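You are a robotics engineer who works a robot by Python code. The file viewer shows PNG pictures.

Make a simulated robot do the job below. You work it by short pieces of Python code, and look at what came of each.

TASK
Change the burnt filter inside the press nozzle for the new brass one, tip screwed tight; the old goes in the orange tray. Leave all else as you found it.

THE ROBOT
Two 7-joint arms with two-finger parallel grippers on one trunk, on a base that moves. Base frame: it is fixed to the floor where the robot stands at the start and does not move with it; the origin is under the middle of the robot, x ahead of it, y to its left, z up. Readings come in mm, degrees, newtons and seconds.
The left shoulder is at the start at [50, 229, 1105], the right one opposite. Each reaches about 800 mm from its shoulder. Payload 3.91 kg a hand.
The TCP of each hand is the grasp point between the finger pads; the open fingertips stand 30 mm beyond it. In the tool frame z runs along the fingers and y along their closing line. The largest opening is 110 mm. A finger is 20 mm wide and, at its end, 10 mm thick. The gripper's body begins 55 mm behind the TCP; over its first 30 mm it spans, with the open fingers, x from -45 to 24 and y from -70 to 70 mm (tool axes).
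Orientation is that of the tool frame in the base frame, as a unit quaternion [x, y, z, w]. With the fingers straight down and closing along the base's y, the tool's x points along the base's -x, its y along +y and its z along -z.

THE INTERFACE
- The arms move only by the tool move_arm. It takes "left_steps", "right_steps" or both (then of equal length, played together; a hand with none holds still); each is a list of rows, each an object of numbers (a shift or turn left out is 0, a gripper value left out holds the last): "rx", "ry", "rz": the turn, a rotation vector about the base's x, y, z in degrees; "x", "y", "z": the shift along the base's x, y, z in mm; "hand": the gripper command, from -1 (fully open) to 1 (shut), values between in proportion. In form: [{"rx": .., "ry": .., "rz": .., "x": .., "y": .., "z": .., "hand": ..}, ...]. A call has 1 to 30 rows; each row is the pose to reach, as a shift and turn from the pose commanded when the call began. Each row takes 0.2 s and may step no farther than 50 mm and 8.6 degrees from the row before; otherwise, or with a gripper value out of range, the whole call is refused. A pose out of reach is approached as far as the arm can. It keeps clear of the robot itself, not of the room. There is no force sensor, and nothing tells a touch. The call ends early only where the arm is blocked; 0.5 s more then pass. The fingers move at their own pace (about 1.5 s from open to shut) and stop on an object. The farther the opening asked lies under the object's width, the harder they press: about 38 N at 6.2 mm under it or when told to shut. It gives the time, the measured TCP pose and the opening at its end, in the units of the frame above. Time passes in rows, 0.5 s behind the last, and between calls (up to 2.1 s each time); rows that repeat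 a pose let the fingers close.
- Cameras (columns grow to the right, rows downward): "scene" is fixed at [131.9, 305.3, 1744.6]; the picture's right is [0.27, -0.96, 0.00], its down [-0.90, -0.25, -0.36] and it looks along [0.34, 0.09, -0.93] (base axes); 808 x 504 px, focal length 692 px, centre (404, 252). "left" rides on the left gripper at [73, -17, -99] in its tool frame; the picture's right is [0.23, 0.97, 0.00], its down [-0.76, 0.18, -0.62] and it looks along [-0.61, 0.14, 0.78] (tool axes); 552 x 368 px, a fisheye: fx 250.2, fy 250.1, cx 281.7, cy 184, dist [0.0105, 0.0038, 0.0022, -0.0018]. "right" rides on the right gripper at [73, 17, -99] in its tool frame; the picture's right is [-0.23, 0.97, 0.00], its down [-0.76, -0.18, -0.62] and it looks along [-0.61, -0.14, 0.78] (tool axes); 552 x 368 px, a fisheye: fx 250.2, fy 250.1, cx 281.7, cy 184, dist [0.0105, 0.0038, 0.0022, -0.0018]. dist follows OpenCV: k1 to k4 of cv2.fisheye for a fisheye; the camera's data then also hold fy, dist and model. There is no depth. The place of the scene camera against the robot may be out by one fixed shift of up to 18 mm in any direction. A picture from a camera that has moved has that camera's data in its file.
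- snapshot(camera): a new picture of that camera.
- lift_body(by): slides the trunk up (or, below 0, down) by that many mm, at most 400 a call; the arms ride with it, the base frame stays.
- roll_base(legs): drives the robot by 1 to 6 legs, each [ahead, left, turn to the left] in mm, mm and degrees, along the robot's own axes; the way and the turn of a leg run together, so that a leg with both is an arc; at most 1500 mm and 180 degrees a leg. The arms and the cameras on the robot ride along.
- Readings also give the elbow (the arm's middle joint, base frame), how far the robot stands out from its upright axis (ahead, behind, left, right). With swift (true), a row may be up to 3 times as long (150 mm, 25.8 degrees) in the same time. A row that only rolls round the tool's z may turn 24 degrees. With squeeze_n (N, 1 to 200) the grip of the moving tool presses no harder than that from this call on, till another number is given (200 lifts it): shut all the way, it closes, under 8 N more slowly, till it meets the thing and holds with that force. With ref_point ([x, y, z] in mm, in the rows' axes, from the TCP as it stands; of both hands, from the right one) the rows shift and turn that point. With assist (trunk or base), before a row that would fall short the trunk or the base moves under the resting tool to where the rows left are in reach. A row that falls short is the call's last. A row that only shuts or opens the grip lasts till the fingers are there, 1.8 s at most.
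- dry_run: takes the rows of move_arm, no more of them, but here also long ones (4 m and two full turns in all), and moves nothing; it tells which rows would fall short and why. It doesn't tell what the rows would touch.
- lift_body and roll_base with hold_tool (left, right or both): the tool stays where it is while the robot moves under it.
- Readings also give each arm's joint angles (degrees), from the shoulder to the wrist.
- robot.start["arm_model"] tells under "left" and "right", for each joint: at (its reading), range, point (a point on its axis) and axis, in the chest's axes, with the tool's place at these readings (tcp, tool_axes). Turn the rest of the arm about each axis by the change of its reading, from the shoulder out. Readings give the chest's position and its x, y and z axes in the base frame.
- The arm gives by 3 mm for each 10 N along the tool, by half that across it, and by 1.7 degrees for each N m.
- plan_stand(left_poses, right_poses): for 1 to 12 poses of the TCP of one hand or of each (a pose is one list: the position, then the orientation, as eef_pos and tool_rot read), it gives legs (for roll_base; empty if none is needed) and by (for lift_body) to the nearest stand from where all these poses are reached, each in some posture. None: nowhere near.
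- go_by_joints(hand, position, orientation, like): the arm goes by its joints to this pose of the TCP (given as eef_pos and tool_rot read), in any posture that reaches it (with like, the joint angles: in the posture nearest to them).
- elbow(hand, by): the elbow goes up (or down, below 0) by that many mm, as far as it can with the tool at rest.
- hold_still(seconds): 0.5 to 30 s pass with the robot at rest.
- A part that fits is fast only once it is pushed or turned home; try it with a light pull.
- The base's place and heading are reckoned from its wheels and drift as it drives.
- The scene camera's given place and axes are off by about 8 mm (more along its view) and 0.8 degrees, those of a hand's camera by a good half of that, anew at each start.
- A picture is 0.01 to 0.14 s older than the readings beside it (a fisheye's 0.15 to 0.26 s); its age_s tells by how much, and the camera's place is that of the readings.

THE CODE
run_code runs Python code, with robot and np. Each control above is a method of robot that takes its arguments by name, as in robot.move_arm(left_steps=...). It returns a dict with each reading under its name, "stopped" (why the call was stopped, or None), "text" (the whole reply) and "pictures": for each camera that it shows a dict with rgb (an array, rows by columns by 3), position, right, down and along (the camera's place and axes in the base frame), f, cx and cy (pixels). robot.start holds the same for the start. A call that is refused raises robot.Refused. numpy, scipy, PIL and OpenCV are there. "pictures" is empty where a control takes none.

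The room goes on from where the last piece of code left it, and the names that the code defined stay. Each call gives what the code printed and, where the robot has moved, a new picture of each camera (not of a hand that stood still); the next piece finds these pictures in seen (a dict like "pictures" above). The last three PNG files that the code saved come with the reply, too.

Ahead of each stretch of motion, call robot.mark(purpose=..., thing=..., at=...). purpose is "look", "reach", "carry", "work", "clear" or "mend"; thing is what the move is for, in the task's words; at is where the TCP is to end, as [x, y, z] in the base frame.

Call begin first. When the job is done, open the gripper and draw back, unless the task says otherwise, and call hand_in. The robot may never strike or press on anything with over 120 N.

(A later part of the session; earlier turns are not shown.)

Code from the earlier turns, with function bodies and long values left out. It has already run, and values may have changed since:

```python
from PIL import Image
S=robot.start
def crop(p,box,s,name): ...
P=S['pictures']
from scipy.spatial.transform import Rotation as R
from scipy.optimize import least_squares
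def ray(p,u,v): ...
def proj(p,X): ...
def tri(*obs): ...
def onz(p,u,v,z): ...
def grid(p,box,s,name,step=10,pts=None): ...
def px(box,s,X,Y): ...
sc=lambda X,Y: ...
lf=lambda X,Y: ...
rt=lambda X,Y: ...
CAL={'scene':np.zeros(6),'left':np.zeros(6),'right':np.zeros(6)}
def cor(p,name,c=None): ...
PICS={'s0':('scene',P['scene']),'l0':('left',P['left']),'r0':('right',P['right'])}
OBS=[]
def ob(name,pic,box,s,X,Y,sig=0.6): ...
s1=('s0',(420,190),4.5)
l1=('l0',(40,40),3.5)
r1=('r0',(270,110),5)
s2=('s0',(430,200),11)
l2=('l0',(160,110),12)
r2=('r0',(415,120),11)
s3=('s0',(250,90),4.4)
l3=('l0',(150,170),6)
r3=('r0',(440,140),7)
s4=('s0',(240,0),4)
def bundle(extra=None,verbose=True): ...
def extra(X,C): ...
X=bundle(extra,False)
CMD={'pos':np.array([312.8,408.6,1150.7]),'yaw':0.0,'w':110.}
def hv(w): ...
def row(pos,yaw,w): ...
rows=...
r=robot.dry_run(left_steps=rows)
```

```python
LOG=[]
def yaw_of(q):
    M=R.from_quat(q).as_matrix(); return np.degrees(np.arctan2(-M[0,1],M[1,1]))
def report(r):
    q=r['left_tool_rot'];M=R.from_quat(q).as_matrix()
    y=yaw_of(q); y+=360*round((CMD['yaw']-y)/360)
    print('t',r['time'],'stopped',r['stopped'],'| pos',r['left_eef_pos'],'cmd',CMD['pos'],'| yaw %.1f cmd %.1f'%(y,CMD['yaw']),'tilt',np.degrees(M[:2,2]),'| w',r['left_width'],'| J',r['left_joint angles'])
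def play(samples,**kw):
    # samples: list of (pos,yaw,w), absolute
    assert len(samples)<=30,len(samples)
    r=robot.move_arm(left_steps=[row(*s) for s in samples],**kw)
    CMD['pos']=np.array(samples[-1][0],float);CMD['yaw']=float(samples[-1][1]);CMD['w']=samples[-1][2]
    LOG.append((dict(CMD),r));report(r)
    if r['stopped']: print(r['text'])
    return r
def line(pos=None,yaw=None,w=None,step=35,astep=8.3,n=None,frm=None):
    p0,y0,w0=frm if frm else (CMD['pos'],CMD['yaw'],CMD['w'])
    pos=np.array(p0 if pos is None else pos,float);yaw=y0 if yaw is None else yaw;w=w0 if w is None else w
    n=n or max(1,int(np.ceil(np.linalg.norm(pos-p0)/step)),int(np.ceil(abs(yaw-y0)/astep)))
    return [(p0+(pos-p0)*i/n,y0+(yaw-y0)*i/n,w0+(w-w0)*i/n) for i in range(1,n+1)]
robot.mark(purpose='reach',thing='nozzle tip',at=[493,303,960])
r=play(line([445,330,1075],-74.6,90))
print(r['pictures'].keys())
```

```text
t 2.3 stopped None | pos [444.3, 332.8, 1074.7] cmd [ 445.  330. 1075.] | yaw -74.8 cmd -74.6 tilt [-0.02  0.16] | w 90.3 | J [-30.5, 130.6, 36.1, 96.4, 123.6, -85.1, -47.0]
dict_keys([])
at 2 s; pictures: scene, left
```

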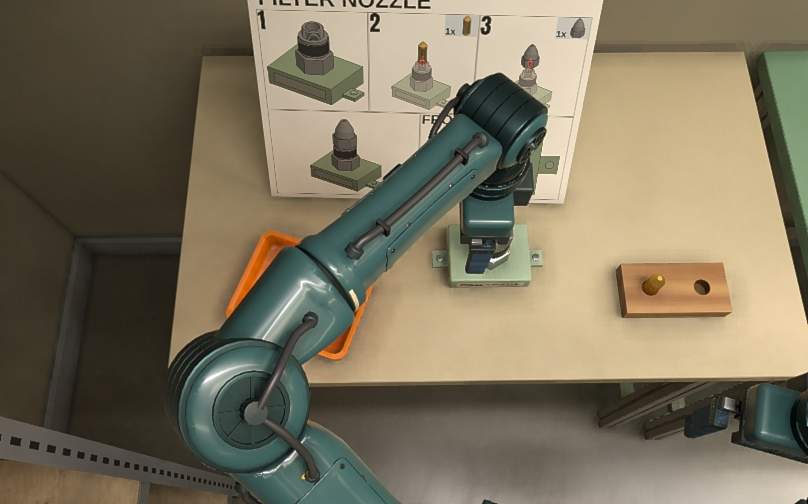

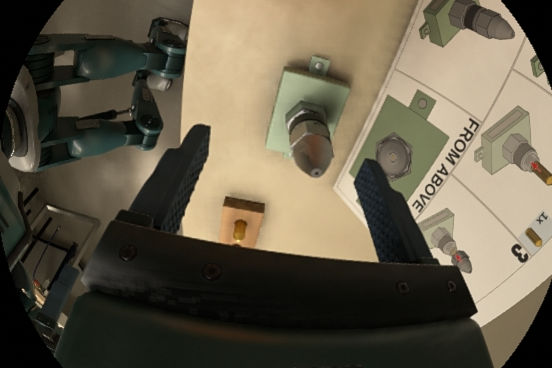

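```python
print(LOG[-1][1]['text'])
print({k:v for k,v in seen['left'].items() if k!='rgb'})
s=robot.snapshot(camera='left');print(s['text']);print({k:v for k,v in s['pictures']['left'].items() if k!='rgb'})
L1=s['pictures']['left'];PICS['l1']=('left',L1);PICS['s1']=('scene',seen['scene'])
grid(L1,(255,45,365,190),8,'a.png')
grid(L1,(330,60,530,260),5,'b.png')
grid(L1,(200,180,290,260),10,'c.png')
```

```text
time: 2.3
left_eef_pos: [444.3, 332.8, 1074.7]
left_tool_rot: [0.607, 0.794, 0.001, -0.001]
left_width: 90.3
left_joint angles: [-30.5, 130.6, 36.1, 96.4, 123.6, -85.1, -47.0]
left_elbow: [172.4, 457.3, 1280.3]
right_eef_pos: [287.4, 15.6, 1087.0]
right_tool_rot: [0.0, 1.0, 0.0, 0.0]
right_width: 109.8
right_joint angles: [98.5, 7.9, -64.1, 110.3, -71.6, 111.8, -72.1]
right_elbow: [353.5, -254.9, 1161.7]
left joints allow a turn about the tool's z of: [130.0, -230.0]
trunk travel left (down, up): [-325.0, 178.0]
robot x, y, heading: [2.5, 1.7, 0.3]
stands out: [505.0, 295.0, 530.0, 319.0]
chest position: [-0.9, -0.8, 1105.3]
chest axes: [[1.0, 0.0001, 0.0001], [-0.0001, 1.0, -0.0001], [-0.0001, 0.0001, 1.0]]
{'position': array([ 407.4,  399.2, 1172.2]), 'right': array([0.88, 0.47, 0.  ]), 'down': array([ 0.37, -0.69,  0.62]), 'along': array([ 0.3 , -0.55, -0.78]), 'f': 250.2, 'cx': 281.7, 'cy': 184.0, 'fy': 250.1, 'dist': array([ 0.01,  0.  ,  0.  , -0.  ]), 'model': 'fisheye', 'age_s': 0.252}
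taken
{'position': array([ 407.4,  399.2, 1172.2]), 'right': array([0.88, 0.47, 0.  ]), 'down': array([ 0.37, -0.69,  0.62]), 'along': array([ 0.3 , -0.55, -0.78]), 'f': 250.2, 'cx': 281.7, 'cy': 184.0, 'fy': 250.1, 'dist': array([ 0.01,  0.  ,  0.  , -0.  ]), 'model': 'fisheye', 'age_s': 0.252}
at 2 s; pictures: a.png, b.png, c.png
```

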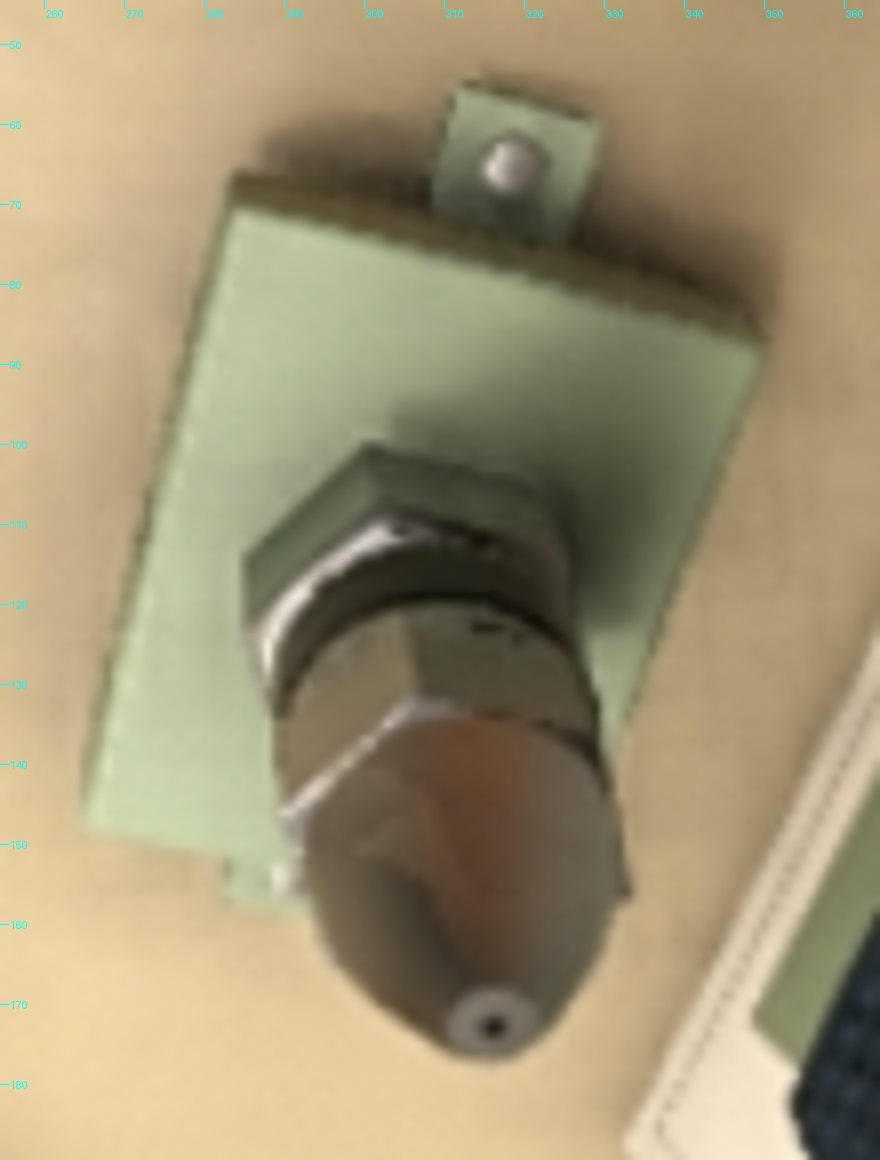

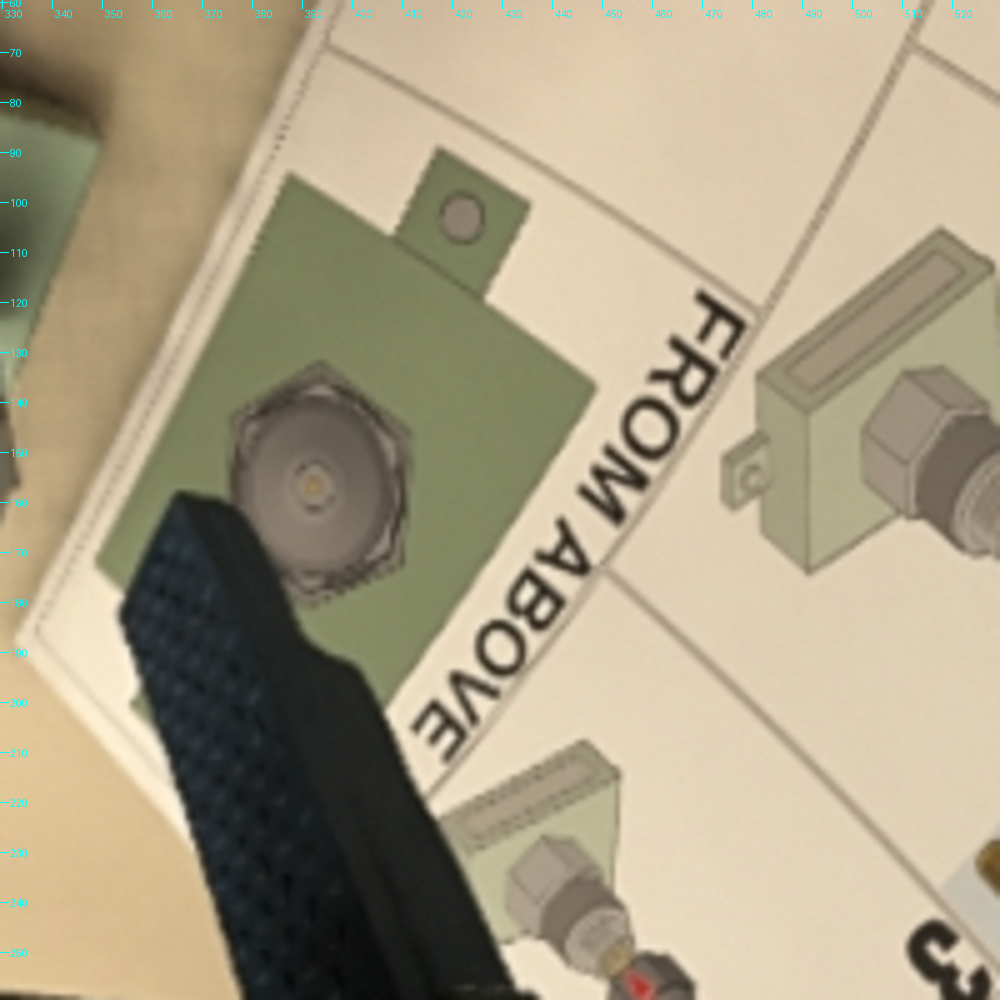

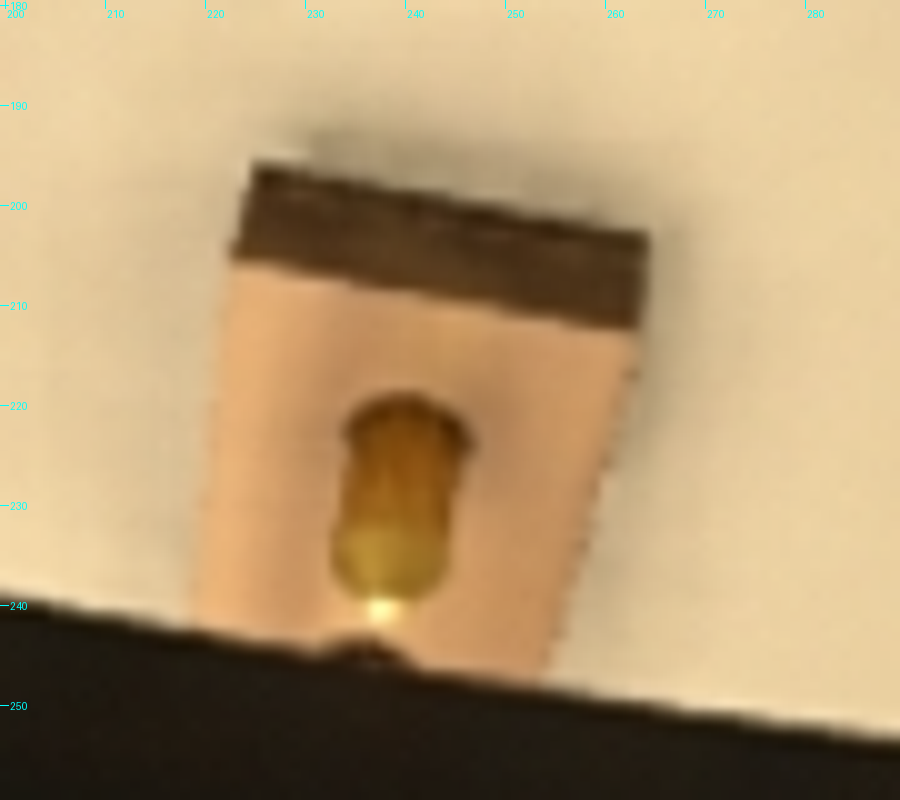

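```python
a=('l1',(255,45),8);b=('l1',(330,60),5);c=('l1',(200,180),10)
for n,(k,Xp,Yp) in {'tip':(a,493,1026),'boltL':(a,513,165),'gFL':(a,231,208),'gBL':(a,765,347),'gFR':(a,84,826),'hexF':(a,243,563),'hexFL':(a,370,443),'thexF':(a,283,820),
  'cmid':(b,314,487),'cg1':(b,597,386),'cg2':(b,289,172),'cl':(b,328,45),'cx':(b,606,568),'cx2':(b,910,43),
  'b1':(c,230,260),'b2':(c,640,331),'b1b':(c,252,160),'b2b':(c,650,232),'ftop':(c,382,610)}.items(): ob(n,*k,Xp,Yp)
X=bundle(extra)
```

```text
{'scene': array([-16.6 ,  -5.85, -21.44,   0.36,  -0.16,  -0.08]), 'left': array([-2.93, -3.86,  0.17, -0.06,  0.15, -0.08]), 'right': array([ 1.97,  0.09, -2.28,  0.09, -0.07,  0.22])}
b1 [456.2  104.32 871.17] [2.74 2.65 5.27] [('s0', 0.3), ('l0', 0.6), ('r0', 0.9), ('l1', 0.6)]
b1b [456.2  104.33 847.52] [2.75 2.64 5.51] [('s0', 0.2), ('l0', 0.4), ('r0', 0.4), ('l1', 1.1)]
b2 [522.91 123.92 871.19] [3.39 2.55 5.27] [('s0', 0.3), ('l0', 0.4), ('r0', 0.2), ('l1', 0.3)]
b2b [522.88 124.01 847.39] [3.39 2.57 5.52] [('s0', 0.3), ('l0', 0.4), ('l1', 0.5)]
b3 [563.08 -11.29 871.16] [4.26 4.12 5.27] [('s0', 0.2), ('l0', 0.4)]
b4 [495.27 -30.15 871.15] [3.59 4.22 5.27] [('s0', 0.3), ('l0', 0.7), ('r0', 0.5)]
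boltL [473.04 367.65 850.04] [2.99 1.79 6.59] [('s0', 0.2), ('l0', 0.2), ('l1', 0.1)]
cBL [504.07 632.11 844.72] [4.98 5.74 9.32] [('s0', 0.1), ('l0', 0.1)]
cf2 [ 668.89  449.79 1056.21] [5.28 3.36 4.81] [('s0', 0.0), ('r0', 0.1)]
cg1 [617.03 400.68 950.74] [4.54 2.56 5.25] [('s0', 0.1), ('l0', 0.4), ('r0', 0.2), ('l1', 0.1)]
cg2 [567.88 388.54 862.38] [4.69 2.26 7.45] [('s0', 0.3), ('l0', 0.2), ('l1', 0.1)]
cl [555.74 422.45 857.65] [4.   2.56 6.36] [('s0', 0.3), ('l0', 0.2), ('r0', 0.7), ('l1', 0.8)]
cmid [607.7  329.92 907.62] [4.31 2.07 5.47] [('s0', 0.1), ('l0', 0.1), ('r0', 0.1), ('l1', 0.1)]
ctip [590.47 536.6  961.31] [4.56 4.02 5.58] [('s0', 0.2), ('l0', 0.5), ('r0', 0.3)]
cx [636.69 372.05 973.76] [4.72 2.48 5.05] [('s0', 0.6), ('r0', 0.4), ('l1', 0.5)]
cx2 [603.76 504.07 972.98] [4.57 3.71 5.3 ] [('s0', 0.4), ('r0', 0.2), ('l1', 0.4)]
ftop [499.27  79.94 909.18] [3.26 2.92 4.98] [('s0', 0.5), ('l0', 1.8), ('r0', 0.2), ('l1', 1.0)]
gBL [515.87 367.01 874.25] [3.13 1.92 5.31] [('s0', 0.1), ('l0', 0.5), ('l1', 0.2)]
gFL [435.73 342.91 874.3 ] [2.3  1.54 5.29] [('s0', 0.2), ('l0', 0.3), ('r0', 0.7), ('l1', 0.3)]
gFR [466.15 238.38 874.16] [2.64 1.61 5.29] [('s0', 0.6), ('r0', 0.5), ('l1', 0.4)]
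gFRb [466.13 238.47 847.48] [2.64 1.63 5.53] [('s0', 0.2), ('r0', 0.1)]
hexF [465.82 294.85 874.48] [2.59 1.48 5.3 ] [('s0', 0.3), ('l0', 0.2), ('r0', 0.6), ('l1', 0.5)]
hexFL [472.82 321.17 874.33] [2.65 1.55 5.3 ] [('s0', 0.2), ('l0', 0.5), ('r0', 0.3), ('l1', 0.3)]
hexFR [486.07 276.22 874.4 ] [2.9  1.68 5.31] [('s0', 0.2), ('r0', 0.6)]
hole [519.58  12.48 871.18] [3.7  3.74 5.27] [('s0', 0.1), ('l0', 0.4), ('r0', 0.2)]
thexF [470.34 296.1  955.15] [2.48 1.5  4.62] [('s0', 0.5), ('l0', 0.7), ('r0', 0.3), ('l1', 0.1)]
thexFR [485.9  279.85 955.9 ] [2.81 1.64 4.69] [('s0', 0.0), ('r0', 0.0)]
tip [493.19 301.65 989.5 ] [2.7  1.57 4.37] [('s0', 0.1), ('l0', 0.4), ('r0', 0.2), ('l1', 0.2)]
at 2 s; pictures: none, as the robot has not moved
```

```python
r=play(line([492,301,1035],-164.6,64))
print(r['text'])
L2=robot.snapshot(camera='left')['pictures']['left'];PICS['l2']=('left',L2)
grid(L2,(190,30,390,260),5,'a.png')
```

```text
t 5.0 stopped None | pos [492.3, 301.8, 1033.9] cmd [ 492.  301. 1035.] | yaw -164.7 cmd -164.6 tilt [-0.11 -0.02] | w 64.1 | J [-48.3, 134.0, 50.0, 88.8, 117.8, -84.2, -133.5]
time: 5.0
left_eef_pos: [492.3, 301.8, 1033.9]
left_tool_rot: [0.991, 0.133, -0.001, 0.0]
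left_width: 64.1
left_joint angles: [-48.3, 134.0, 50.0, 88.8, 117.8, -84.2, -133.5]
left_elbow: [225.6, 444.3, 1244.0]
right_eef_pos: [287.5, 15.4, 1086.9]
right_tool_rot: [0.0, 1.0, 0.0, 0.0]
right_width: 109.8
right_joint angles: [98.5, 7.9, -64.1, 110.3, -71.6, 111.8, -72.1]
right_elbow: [353.5, -254.9, 1161.7]
left joints allow a turn about the tool's z of: [40.0, -310.0]
trunk travel left (down, up): [-325.0, 178.0]
robot x, y, heading: [2.5, 1.7, 0.3]
stands out: [586.0, 295.0, 515.0, 319.0]
chest position: [-0.8, -1.0, 1105.3]
chest axes: [[1.0, 0.0, -0.0001], [0.0, 1.0, 0.0001], [0.0001, -0.0001, 1.0]]
at 5 s; pictures: scene, left, a.png
```

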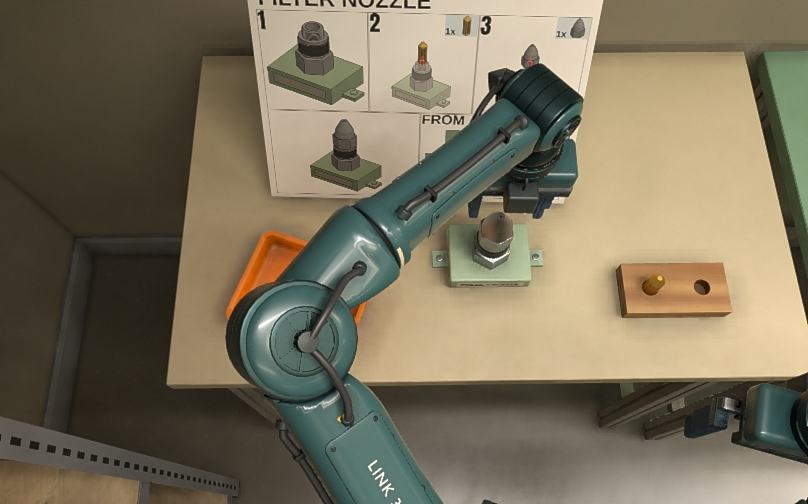

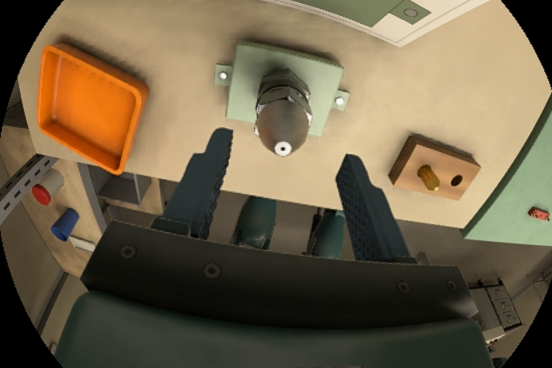

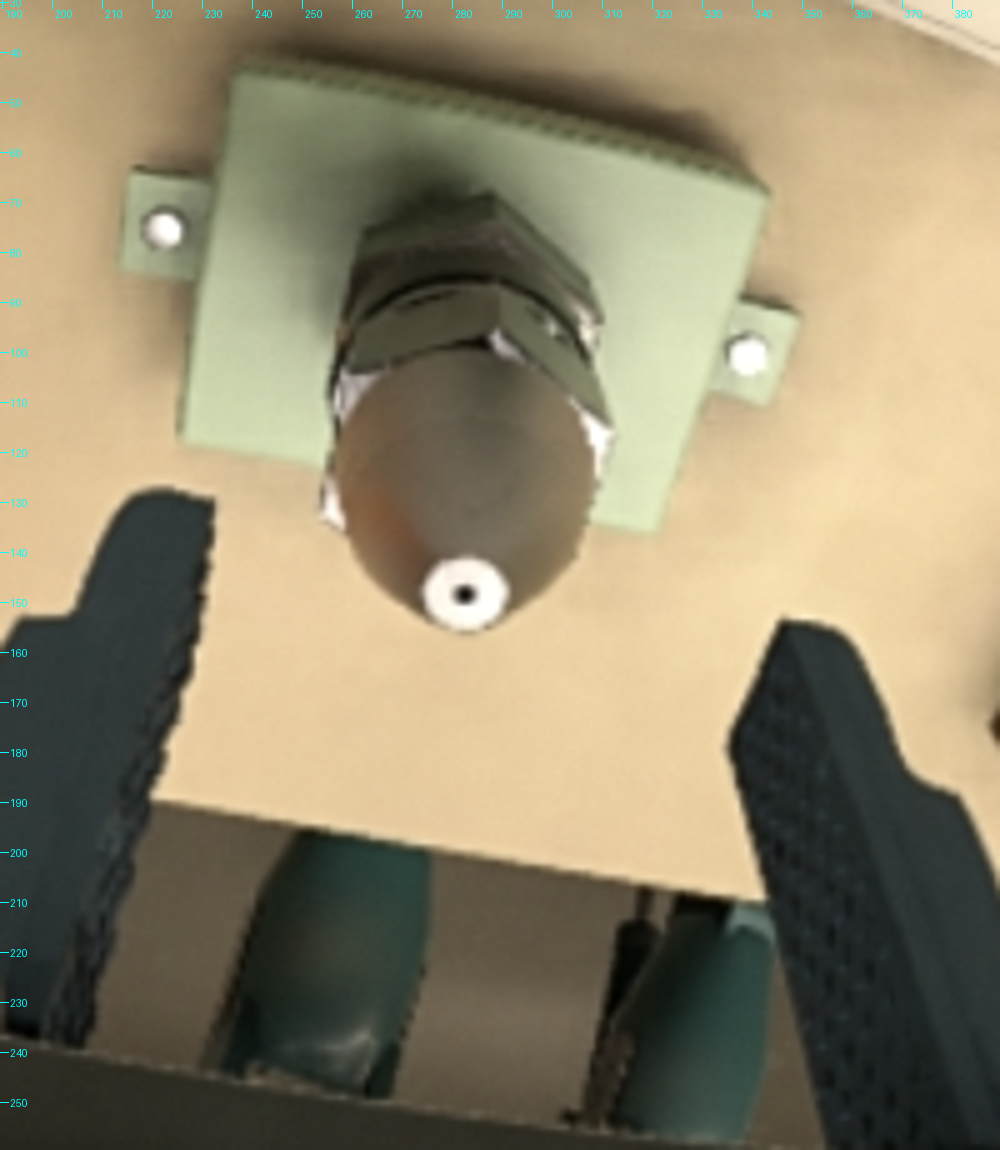

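```python
grid(L2,(380,125,490,210),10,'a.png')
grid(L2,(340,0,460,60),9,'b.png')
grid(L2,(30,30,160,185),7,'c.png')
```

```text
at 5 s; pictures: a.png, b.png, c.png
```

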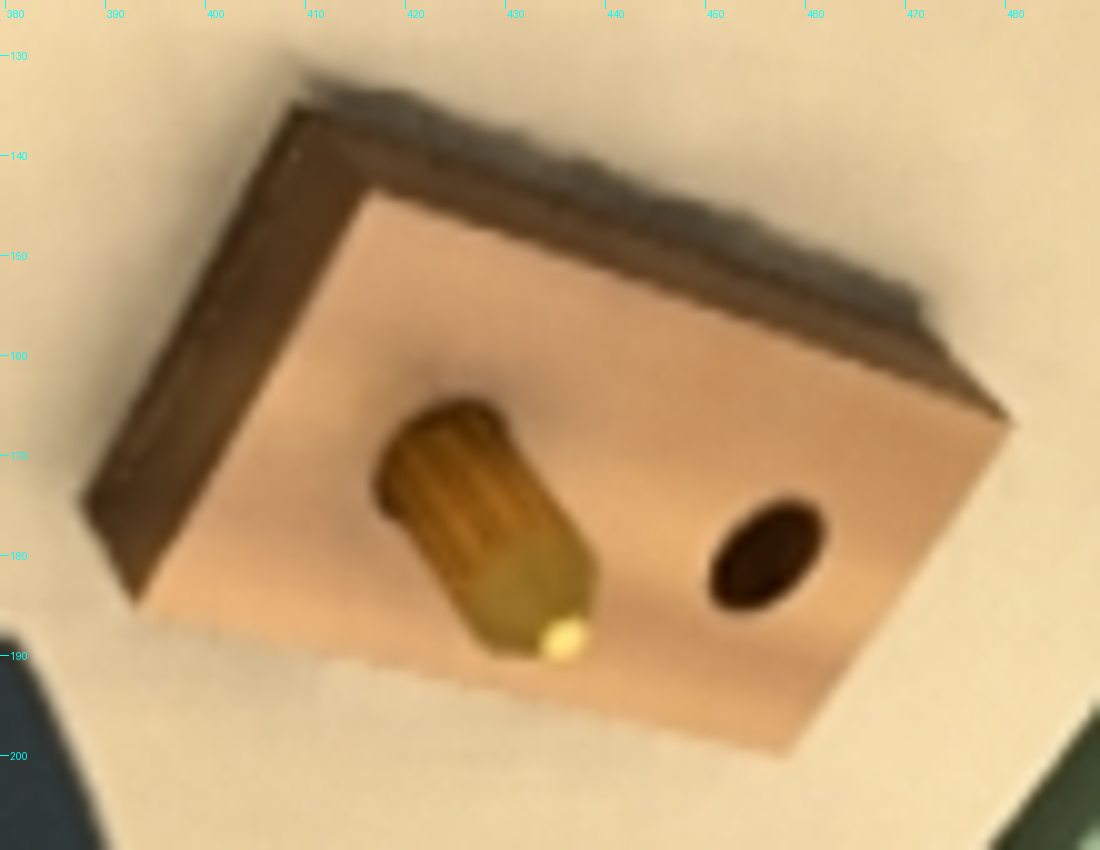

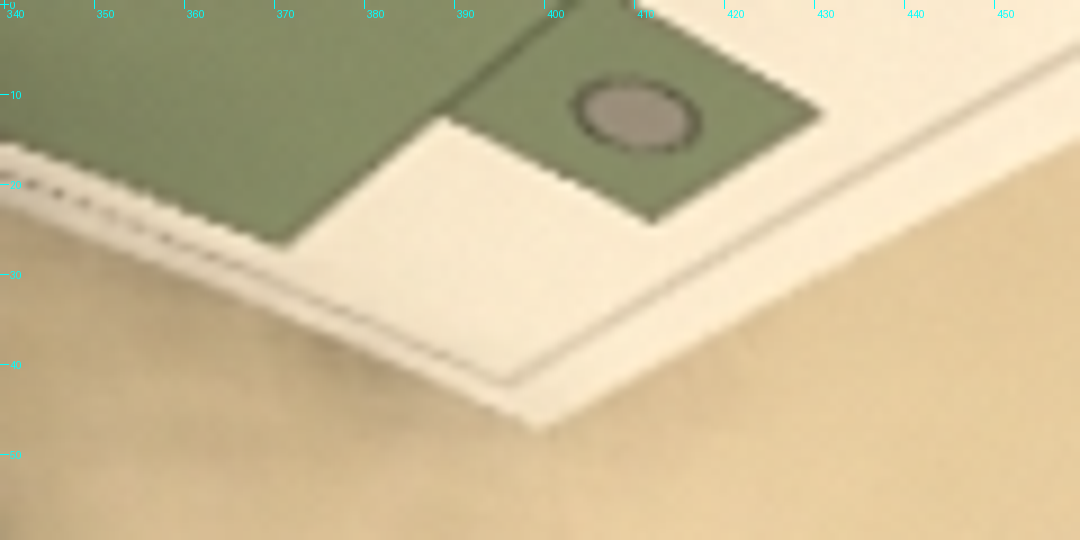

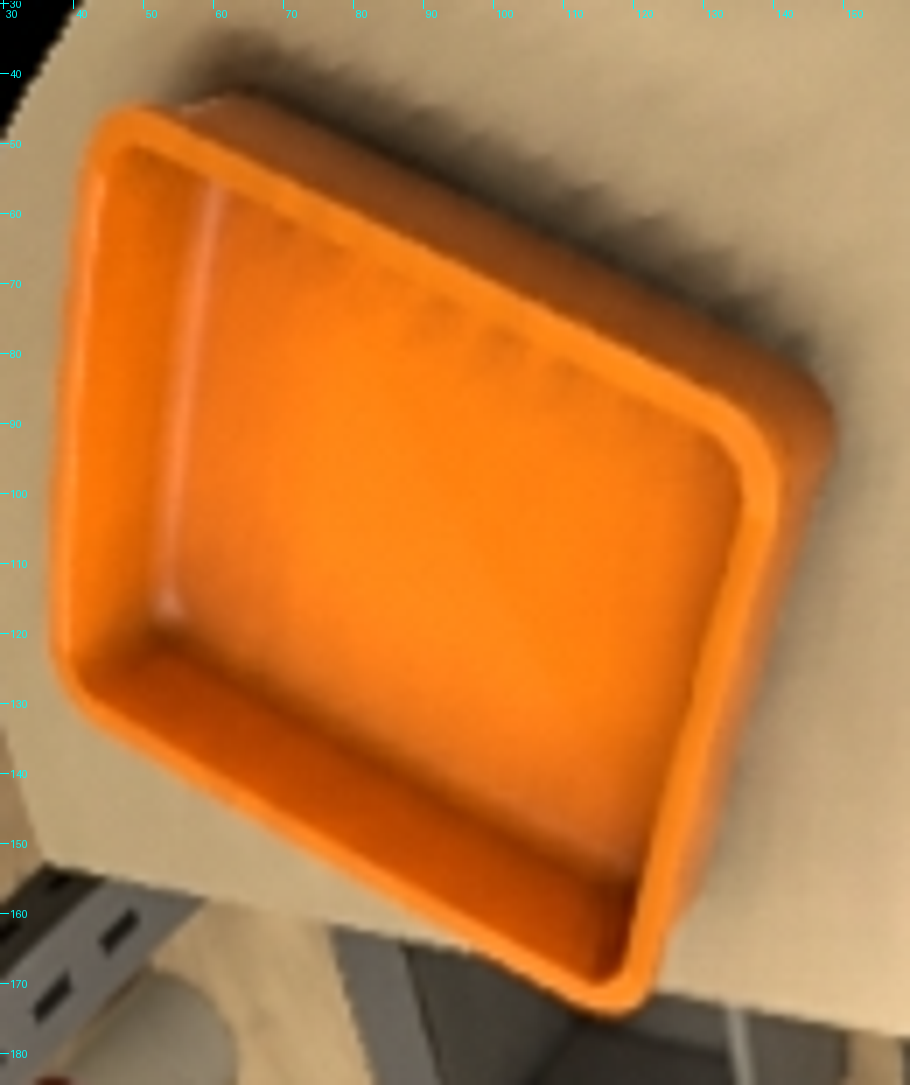

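```python
a=('l2',(190,30),5);b=('l2',(380,125),10);c=('l2',(340,0),9)
for n,(k,Xp,Yp) in {'tip':(a,465,594),'boltL':(a,163,229),'boltR':(a,747,355),'gFL':(a,178,442),'gBL':(a,232,76),'gFR':(a,660,536),'gBR':(a,771,192),
  'b1':(b,136,610),'b2':(b,371,188),'b3':(b,1017,424),'b4':(b,787,760),'b1b':(b,80,500),'b2b':(b,295,105),'ftop':(b,565,639),'hole':(b,767,555),
  'cBR':(c,540,432),'cg3':(c,287,251),'cbolt':(c,637,115)}.items(): ob(n,*k,Xp,Yp)
ob('boltR',*s2,1162,629);ob('gBR',*s2,1063,262);ob('cBR',*s3,1381,500);ob('cg3',*s3,1253,461);ob('cbolt',*s3,1318,330);ob('cbolt',*l3,146,271)
ob('cBR','l1',(330,60),5,15,640);ob('cg3','l1',(330,60),5,94,563)
OBS[:]=[o for o in OBS if not(o[0]=='ftop' and o[1]=='l0')]
X=bundle(extra)
def toolM(r,h='left'): return R.from_quat(r[h+'_tool_rot']).as_matrix()
rr=LOG[-1][1];M=toolM(rr);T=np.array(rr['left_eef_pos'])
Q=cor(L2,'left')
w=rr['left_width']/2
fp=np.array([T+M@[x,s*w,30] for s in(-1,1) for x in(-10,-7,0,7,10)])
print(proj(Q,fp))
def hexpts(c,z,Rr,a0): return np.array([[c[0]+Rr*np.cos(np.radians(a0+60*i)),c[1]+Rr*np.sin(np.radians(a0+60*i)),z] for i in range(6)])
grid(L2,(190,30,390,260),5,'a.png',pts=proj(Q,fp))
```

```text
{'scene': array([-19.83,  -4.2 , -15.87,   0.43,  -0.05,  -0.26]), 'left': array([-3.23, -5.98,  0.01, -0.25,  0.32, -0.49]), 'right': array([ 5.93,  0.19, -2.99,  0.01, -0.07,  0.06])}
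b1 [455.28 107.88 874.13] [1.4  1.96 4.47] [('s0', 0.3), ('l0', 0.8), ('r0', 0.9), ('l1', 0.5), ('l2', 0.1)]
b1b [455.36 107.89 849.99] [1.41 1.96 4.6 ] [('s0', 0.2), ('l0', 0.4), ('r0', 0.6), ('l1', 1.0), ('l2', 0.6)]
b2 [521.7  127.36 874.07] [1.59 1.87 4.47] [('s0', 0.0), ('l0', 0.3), ('r0', 0.2), ('l1', 0.4), ('l2', 0.7)]
b2b [521.65 127.4  849.94] [1.59 1.88 4.61] [('s0', 0.3), ('l0', 0.4), ('l1', 0.3), ('l2', 0.1)]
b3 [561.34  -6.69 874.14] [2.39 2.99 4.48] [('s0', 0.2), ('l0', 0.7), ('l2', 0.3)]
b4 [494.35 -25.74 874.16] [2.19 3.05 4.48] [('s0', 0.1), ('l0', 0.9), ('r0', 0.4), ('l2', 0.7)]
boltL [470.62 369.17 854.91] [0.97 1.   4.63] [('s0', 0.2), ('l0', 0.5), ('l1', 0.3), ('l2', 0.4)]
boltR [508.05 239.82 855.1 ] [1.24 1.29 4.81] [('l2', 0.0), ('s0', 0.0)]
cBL [500.26 630.35 849.54] [3.72 4.15 8.19] [('s0', 0.2), ('l0', 0.3)]
cBR [600.63 217.48 854.41] [2.   1.75 5.04] [('l2', 0.1), ('s0', 0.1), ('l1', 0.2)]
cbolt [624.87 254.12 909.95] [2.19 1.61 4.73] [('l2', 0.1), ('s0', 0.3), ('l0', 0.2)]
cf2 [ 664.7   451.23 1057.54] [3.08 2.17 4.5 ] [('s0', 0.0), ('r0', 0.0)]
cg1 [613.52 402.12 952.94] [2.46 1.58 4.6 ] [('s0', 0.0), ('l0', 0.5), ('r0', 0.2), ('l1', 0.2)]
cg2 [564.8  389.81 865.87] [3.19 1.38 6.65] [('s0', 0.2), ('l0', 0.1), ('l1', 0.2)]
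cg3 [596.99 261.23 865.97] [1.91 1.52 5.02] [('l2', 0.2), ('s0', 0.2), ('l1', 0.2)]
cl [552.97 423.42 860.65] [2.13 1.57 5.26] [('s0', 0.3), ('l0', 0.2), ('r0', 0.8), ('l1', 0.9)]
cmid [604.63 331.95 910.29] [2.22 1.34 4.7 ] [('s0', 0.1), ('l0', 0.2), ('r0', 0.1), ('l1', 0.1)]
ctip [586.8 536.8 963.5] [2.7  2.55 4.85] [('s0', 0.2), ('l0', 0.6), ('r0', 0.3)]
cx [633.18 373.84 975.62] [2.67 1.63 4.56] [('s0', 0.5), ('r0', 0.5), ('l1', 0.6)]
cx2 [600.27 504.52 974.43] [2.68 2.43 4.72] [('s0', 0.5), ('r0', 0.3), ('l1', 0.5)]
ftop [498.24  83.66 912.37] [1.66 2.21 4.26] [('s0', 0.4), ('r0', 0.4), ('l1', 0.6), ('l2', 0.2)]
gBL [513.21 368.32 877.1 ] [1.2  1.08 4.38] [('s0', 0.4), ('l0', 0.3), ('l1', 0.5), ('l2', 0.5)]
gBR [544.44 264.01 876.57] [1.41 1.28 4.79] [('l2', 0.0), ('s0', 0.0)]
gFL [434.41 344.64 876.98] [0.83 0.85 4.36] [('s0', 0.3), ('l0', 0.6), ('r0', 0.7), ('l1', 0.2), ('l2', 0.7)]
gFR [465.15 240.63 876.75] [0.98 1.14 4.37] [('s0', 0.9), ('r0', 0.3), ('l1', 0.4), ('l2', 0.9)]
gFRb [465.05 240.8  849.97] [1.05 1.17 4.62] [('s0', 0.3), ('r0', 0.1)]
hexF [464.28 296.8  877.15] [0.98 0.96 4.38] [('s0', 0.3), ('l0', 0.3), ('r0', 0.7), ('l1', 0.5)]
hexFL [471.13 322.89 877.01] [1.   0.93 4.38] [('s0', 0.2), ('l0', 0.6), ('r0', 0.3), ('l1', 0.3)]
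hexFR [484.37 278.38 877.09] [1.26 1.22 4.39] [('s0', 0.3), ('r0', 0.6)]
hole [518.27  16.85 874.15] [2.08 2.7  4.48] [('s0', 0.1), ('l0', 0.4), ('r0', 0.1), ('l2', 0.2)]
thexF [468.63 298.23 957.04] [1.01 0.93 4.1 ] [('s0', 0.5), ('l0', 0.4), ('r0', 0.3), ('l1', 0.1)]
thexFR [483.98 282.16 958.08] [1.43 1.14 4.19] [('s0', 0.0), ('r0', 0.0)]
tip [490.2  304.05 992.29] [0.95 0.85 3.86] [('s0', 0.2), ('l0', 0.6), ('r0', 0.6), ('l1', 1.0), ('l2', 0.3)]
[[232.25 159.8 ]
 [232.87 155.7 ]
 [234.42 145.76]
 [236.1  135.32]
 [236.87 130.69]
 [332.68 179.98]
 [334.34 176.34]
 [338.33 167.54]
 [342.46 158.32]
 [344.27 154.24]]
at 5 s; pictures: a.png
```

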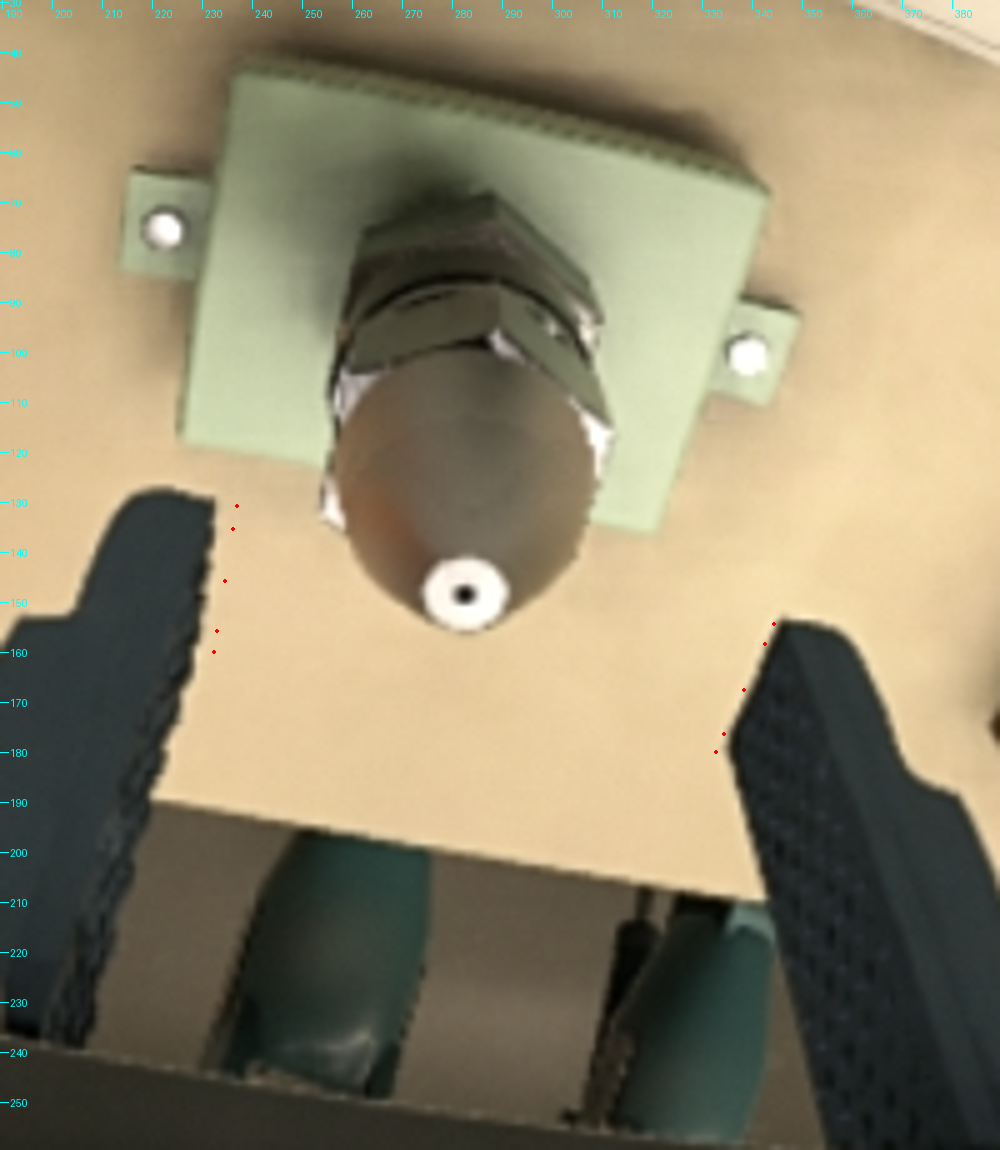

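```python
def multi(items,s,name):
    ims=[]
    for p,box,*pts in items:
        grid(p,box,s,'/tmp/_t.png',pts=pts[0] if pts else None);ims.append(Image.open('/tmp/_t.png').copy())
    W=sum(i.width for i in ims);H=max(i.height for i in ims);o=Image.new('RGB',(W,H));x=0
    for i in ims:o.paste(i,(x,0));x+=i.width
    o.save(name)
def br(p,g=0.6):
    q=dict(p);q['rgb']=(255*(p['rgb']/255.)**g).astype(np.uint8);return q
multi([(br(P['left']),(170,110,210,170)),(br(L1),(185,110,225,170)),(br(L2),(205,110,245,170))],12,'a.png')
multi([(br(P['left']),(360,145,400,205)),(br(L1),(345,145,385,205)),(br(L2),(325,145,365,205))],12,'b.png')
```

```text
at 5 s; pictures: a.png, _t.png, b.png
```

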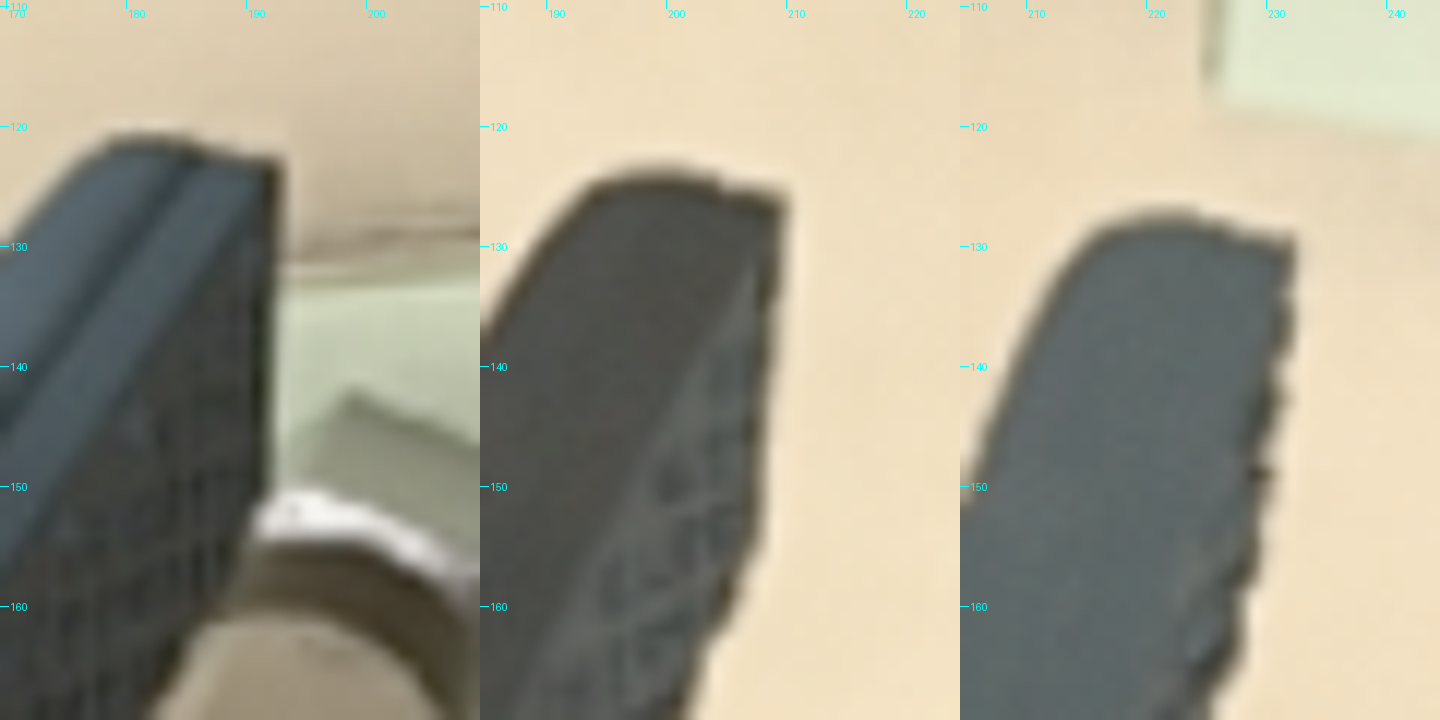

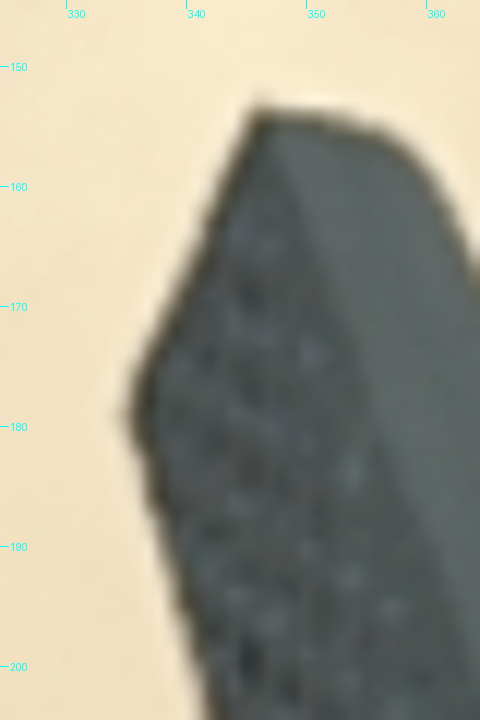

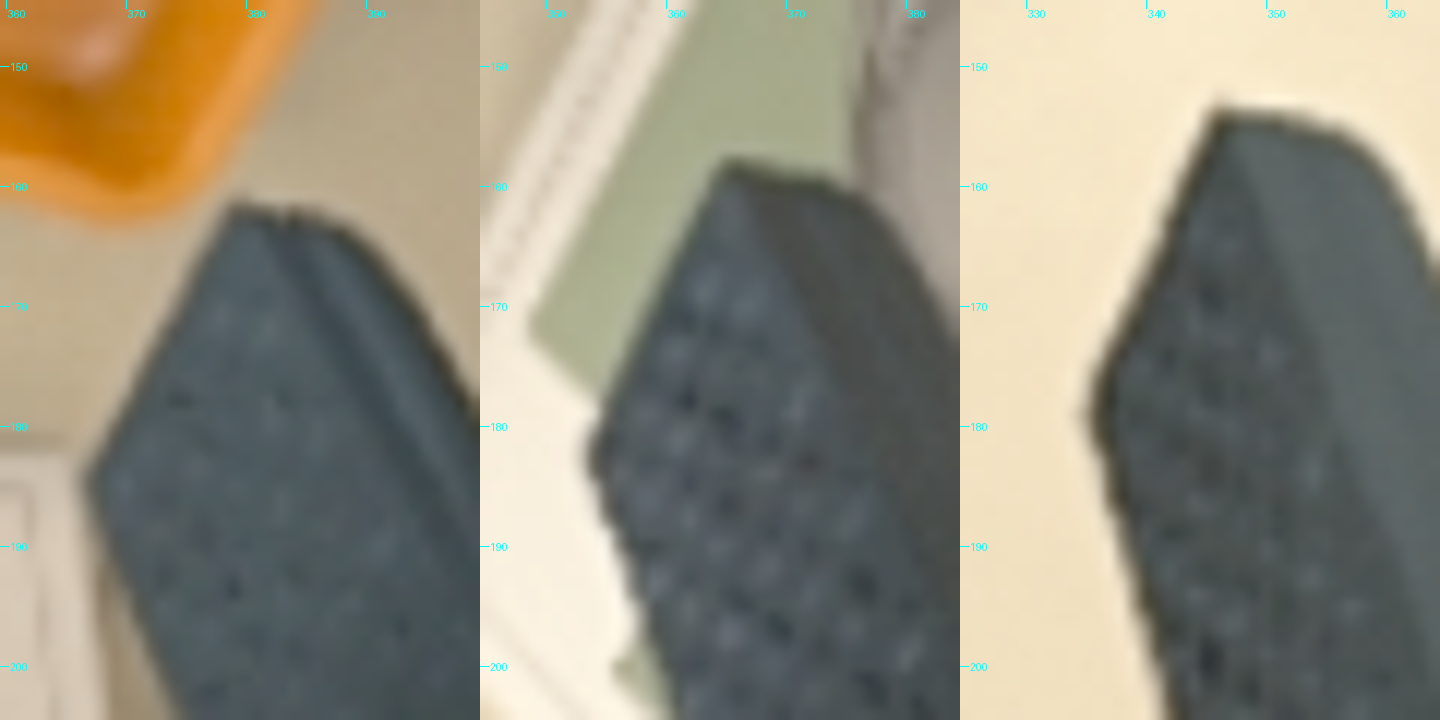

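```python
def intool(p,r):
    M=toolM(r);T=np.array(r['left_eef_pos'])
    q=dict(p);q['position']=M.T@(p['position']-T)
    for k in('right','down','along'):q[k]=M.T@p[k]
    return q
TC=[intool(p,r) for p,r in((P['left'],S),(L1,LOG[0][1]),(L2,LOG[1][1]))]
for q in TC: print(q['position'],np.round(q['right'],4).tolist(),np.round(q['along'],4).tolist())
TCAM=dict(TC[0])
for k in('position','right','down','along'):TCAM[k]=np.mean([q[k] for q in TC],0)
FO=[(110,-1,1,193.0,122.5),(90.2,-1,1,210.1,125.4),(64.1,-1,1,232.5,129.0),(90.2,-1,-1,207.3,155),
    (110,1,1,378.8,161.0),(90.2,1,1,364.8,157.6),(64.1,1,1,345.7,153.2),(110,1,-1,366.3,184.5),(90.2,1,-1,353.1,182.3),(64.1,1,-1,334.8,178.7)]
def extra2(X,C):
    r=extra(X,C)
    Q=cor(TCAM,'left',C['left'])
    pr=np.array([proj(Q,[sx*10,s*w/2,30])-(u,v) for w,s,sx,u,v in FO])
    r+=list(pr.ravel()/1.0)
    r+=list((X['tip'][:2]-(X['gFL']+X['gFR']+X['gBL']+X['gBR'])[:2]/4)/.4)
    return r
X=bundle(extra2)
Q=cor(TCAM,'left');print(np.array([proj(Q,[sx*10,s*w/2,30])-(u,v) for w,s,sx,u,v in FO]))
```

```text
[ 74.4  -16.11 -97.43] [0.2272, 0.9738, 0.0021] [-0.6066, 0.1398, 0.7826]
[ 74.03 -18.16 -97.3 ] [0.2258, 0.9741, -0.0025] [-0.607, 0.1427, 0.7818]
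[ 72.08 -17.9  -98.44] [0.2276, 0.9737, 0.0016] [-0.6048, 0.1402, 0.784]
{'scene': array([-19.75,  -5.75,  -2.75,   0.35,   0.11,   0.16]), 'left': array([-3.22, -4.24,  4.97, -0.05,  0.16, -0.05]), 'right': array([10.42, -0.81, -0.63,  0.14, -0.26,  0.37])}
b1 [453.15 109.96 875.68] [1.12 1.62 2.07] [('s0', 0.3), ('l0', 0.5), ('r0', 1.0), ('l1', 0.4), ('l2', 0.2)]
b1b [453.23 109.96 851.83] [1.13 1.62 2.2 ] [('s0', 0.2), ('l0', 0.6), ('r0', 0.7), ('l1', 0.9), ('l2', 0.6)]
b2 [518.66 128.63 875.62] [1.14 1.58 2.07] [('s0', 0.0), ('l0', 0.4), ('r0', 0.2), ('l1', 0.4), ('l2', 0.6)]
b2b [518.61 128.66 851.79] [1.14 1.6  2.23] [('s0', 0.2), ('l0', 0.6), ('l1', 0.5), ('l2', 0.1)]
b3 [556.59  -3.76 875.7 ] [1.66 2.37 2.09] [('s0', 0.1), ('l0', 0.4), ('l2', 0.3)]
b4 [490.55 -21.99 875.72] [1.62 2.36 2.09] [('s0', 0.1), ('l0', 0.6), ('r0', 0.3), ('l2', 0.7)]
boltL [470.17 366.96 856.86] [0.81 0.88 2.16] [('s0', 0.2), ('l0', 0.4), ('l1', 0.3), ('l2', 0.2)]
boltR [506.   239.44 857.07] [0.97 1.23 2.61] [('l2', 0.0), ('s0', 0.0)]
cBL [500.96 623.55 852.49] [3.47 3.29 6.7 ] [('s0', 0.2), ('l0', 0.3)]
cBR [596.96 216.7  856.2 ] [1.46 1.58 3.09] [('l2', 0.2), ('s0', 0.1), ('l1', 0.4)]
cbolt [620.66 252.74 911.53] [1.51 1.39 2.64] [('l2', 0.1), ('s0', 0.2), ('l0', 0.1)]
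cf2 [ 661.77  446.25 1056.55] [2.5  1.45 2.42] [('s0', 0.0), ('r0', 0.0)]
cg1 [610.89 398.28 953.71] [1.97 1.08 2.33] [('s0', 0.0), ('l0', 0.6), ('r0', 0.2), ('l1', 0.3)]
cg2 [563.01 386.66 867.69] [2.95 1.04 5.17] [('s0', 0.2), ('l0', 0.1), ('l1', 0.2)]
cg3 [593.58 259.87 867.85] [1.38 1.33 3.08] [('l2', 0.2), ('s0', 0.2), ('l1', 0.3)]
cl [551.41 419.81 862.92] [1.86 1.16 3.17] [('s0', 0.3), ('l0', 0.2), ('r0', 0.8), ('l1', 0.9)]
cmid [601.68 329.4  911.54] [1.71 1.08 2.4 ] [('s0', 0.1), ('l0', 0.2), ('r0', 0.1), ('l1', 0.1)]
ctip [585.55 531.01 964.25] [2.31 1.66 2.69] [('s0', 0.3), ('l0', 0.6), ('r0', 0.3)]
cx [630.05 370.26 975.94] [2.12 1.19 2.39] [('s0', 0.5), ('r0', 0.5), ('l1', 0.6)]
cx2 [598.62 498.99 975.04] [2.29 1.66 2.59] [('s0', 0.6), ('r0', 0.3), ('l1', 0.6)]
ftop [495.24  85.85 913.31] [1.22 1.8  1.92] [('s0', 0.3), ('r0', 0.3), ('l1', 0.4), ('l2', 0.0)]
gBL [512.17 365.83 878.81] [0.93 0.86 1.76] [('s0', 0.3), ('l0', 0.3), ('l1', 0.4), ('l2', 0.8)]
gBR [541.99 262.96 878.27] [0.97 1.14 2.64] [('l2', 0.2), ('s0', 0.0)]
gFL [434.5  343.09 878.7 ] [0.78 0.82 1.73] [('s0', 0.4), ('l0', 0.5), ('r0', 0.6), ('l1', 0.1), ('l2', 0.6)]
gFR [464.   240.57 878.47] [0.86 1.08 1.78] [('s0', 1.0), ('r0', 0.3), ('l1', 0.4), ('l2', 0.8)]
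gFRb [463.86 240.76 851.83] [0.94 1.13 2.23] [('s0', 0.3), ('r0', 0.2)]
hexF [463.4  295.89 878.88] [0.88 0.99 1.8 ] [('s0', 0.3), ('l0', 0.3), ('r0', 0.7), ('l1', 0.6)]
hexFL [470.35 321.47 878.75] [0.87 0.92 1.79] [('s0', 0.2), ('l0', 0.4), ('r0', 0.4), ('l1', 0.2)]
hexFR [483.   277.59 878.82] [1.11 1.22 1.8 ] [('s0', 0.3), ('r0', 0.6)]
hole [514.4   19.74 875.71] [1.49 2.14 2.09] [('s0', 0.1), ('l0', 0.4), ('r0', 0.1), ('l2', 0.2)]
thexF [467.75 297.16 957.89] [0.87 0.95 1.69] [('s0', 0.4), ('l0', 0.7), ('r0', 0.3), ('l1', 0.2)]
thexFR [482.75 281.31 958.65] [1.31 1.12 2.11] [('s0', 0.0), ('r0', 0.0)]
tip [488.61 303.05 992.97] [0.68 0.8  1.08] [('s0', 0.3), ('l0', 0.4), ('r0', 1.0), ('l1', 1.0), ('l2', 0.1)]
[[ 0.4  -0.3 ]
 [ 0.57 -0.31]
 [ 1.48  0.22]
 [ 0.8   0.5 ]
 [ 0.16 -0.13]
 [ 0.14 -0.25]
 [-0.47 -0.63]
 [-0.54  1.35]
 [-0.81  0.8 ]
 [-1.3   0.62]]
at 5 s; pictures: none, as the robot has not moved
```

```python
NOM=np.array([73,-17,-99.]);TCAM['position']=NOM.copy()
def Rt(yaw): return R.from_euler('z',yaw,degrees=True).as_matrix()@np.diag([-1.,1,-1])
def fuse(p,r,cmd=None):
    M=toolM(r);a=p['position'];b=np.array(r['left_eef_pos'])+M@NOM
    L=[a,b]
    if cmd is not None: L.append(cmd['pos']+M@NOM)
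    q=dict(p);q['position']=np.mean(L,0);return q
PICS['l0']=('left',fuse(P['left'],S));PICS['l1']=('left',fuse(L1,LOG[0][1],LOG[0][0]));PICS['l2']=('left',fuse(L2,LOG[1][1],LOG[1][0]))
X=bundle(extra2,False);print(CAL)
for k in('tip','ftop','thexF','b1b','b1','gFL'):print(k,X[k])
Q2=cor(PICS['l2'][1],'left');M=toolM(LOG[1][1]);T2=PICS['l2'][1]['position']-M@NOM
print('TCP est',T2,'tip in tool',M.T@(X['tip']-T2))
cp=lambda k:cor(PICS[k][1],PICS[k][0])
c0=X['tip'];a0=np.degrees(np.arctan2(*(X['gBR']+X['gBL']-X['gFR']-X['gFL'])[1::-1]));print('base heading',a0)
pts=np.vstack([hexpts(c0,z,21.4,a0) for z in(958,932)]+[c0])
def grid(p,box,s,name=None,step=10,pts=None):
    from PIL import ImageDraw
    im=Image.fromarray(p['rgb']).crop(box); im=im.resize((int(im.width*s),int(im.height*s)),Image.BICUBIC)
    d=ImageDraw.Draw(im)
    for x in range(-(-box[0]//step)*step,box[2],step):
        X=(x-box[0]+.5)*s; d.line([(X,0),(X,8)],fill='cyan'); d.text((X+2,8),str(x),fill='cyan')
    for y in range(-(-box[1]//step)*step,box[3],step):
        Y=(y-box[1]+.5)*s; d.line([(0,Y),(8,Y)],fill='cyan'); d.text((10,Y-5),str(y),fill='cyan')
    if pts is not None:
        for (x,y) in np.atleast_2d(pts):
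            X=(x-box[0]+.5)*s;Y=(y-box[1]+.5)*s; d.ellipse([X-2,Y-2,X+2,Y+2],fill='red')
    if name: im.save(name)
    return im
def multi(items,s,name):
    ims=[grid(p,box,s,pts=pts[0] if pts else None) for p,box,*pts in items]
    W=sum(i.width for i in ims);H=max(i.height for i in ims);o=Image.new('RGB',(W,H));x=0
    for i in ims:o.paste(i,(x,0));x+=i.width
    o.save(name)
multi([(br(cp(k),.8),b,proj(cp(k),pts)) for k,b in(('l1',(280,95,340,185)),('l2',(248,65,318,160)),('r0',(445,150,505,220)))],8,'a.png')
```

```text
{'scene': array([-18.95,  -5.84,  -3.4 ,   0.35,   0.11,   0.12]), 'left': array([-3.48, -5.52,  5.65, -0.07,  0.17, -0.06]), 'right': array([ 9.36, -0.55, -0.04,  0.11, -0.28,  0.34])}
tip [489.54 302.3  992.15]
ftop [496.3   84.68 912.45]
thexF [468.57 296.37 957.11]
b1b [454.19 108.8  850.86]
b1 [454.11 108.81 874.76]
gFL [435.26 342.36 877.72]
TCP est [ 491.82  301.74 1034.08] tip in tool [-1.97 -1.13 41.94]
base heading 16.204328203360625
at 5 s; pictures: a.png
```

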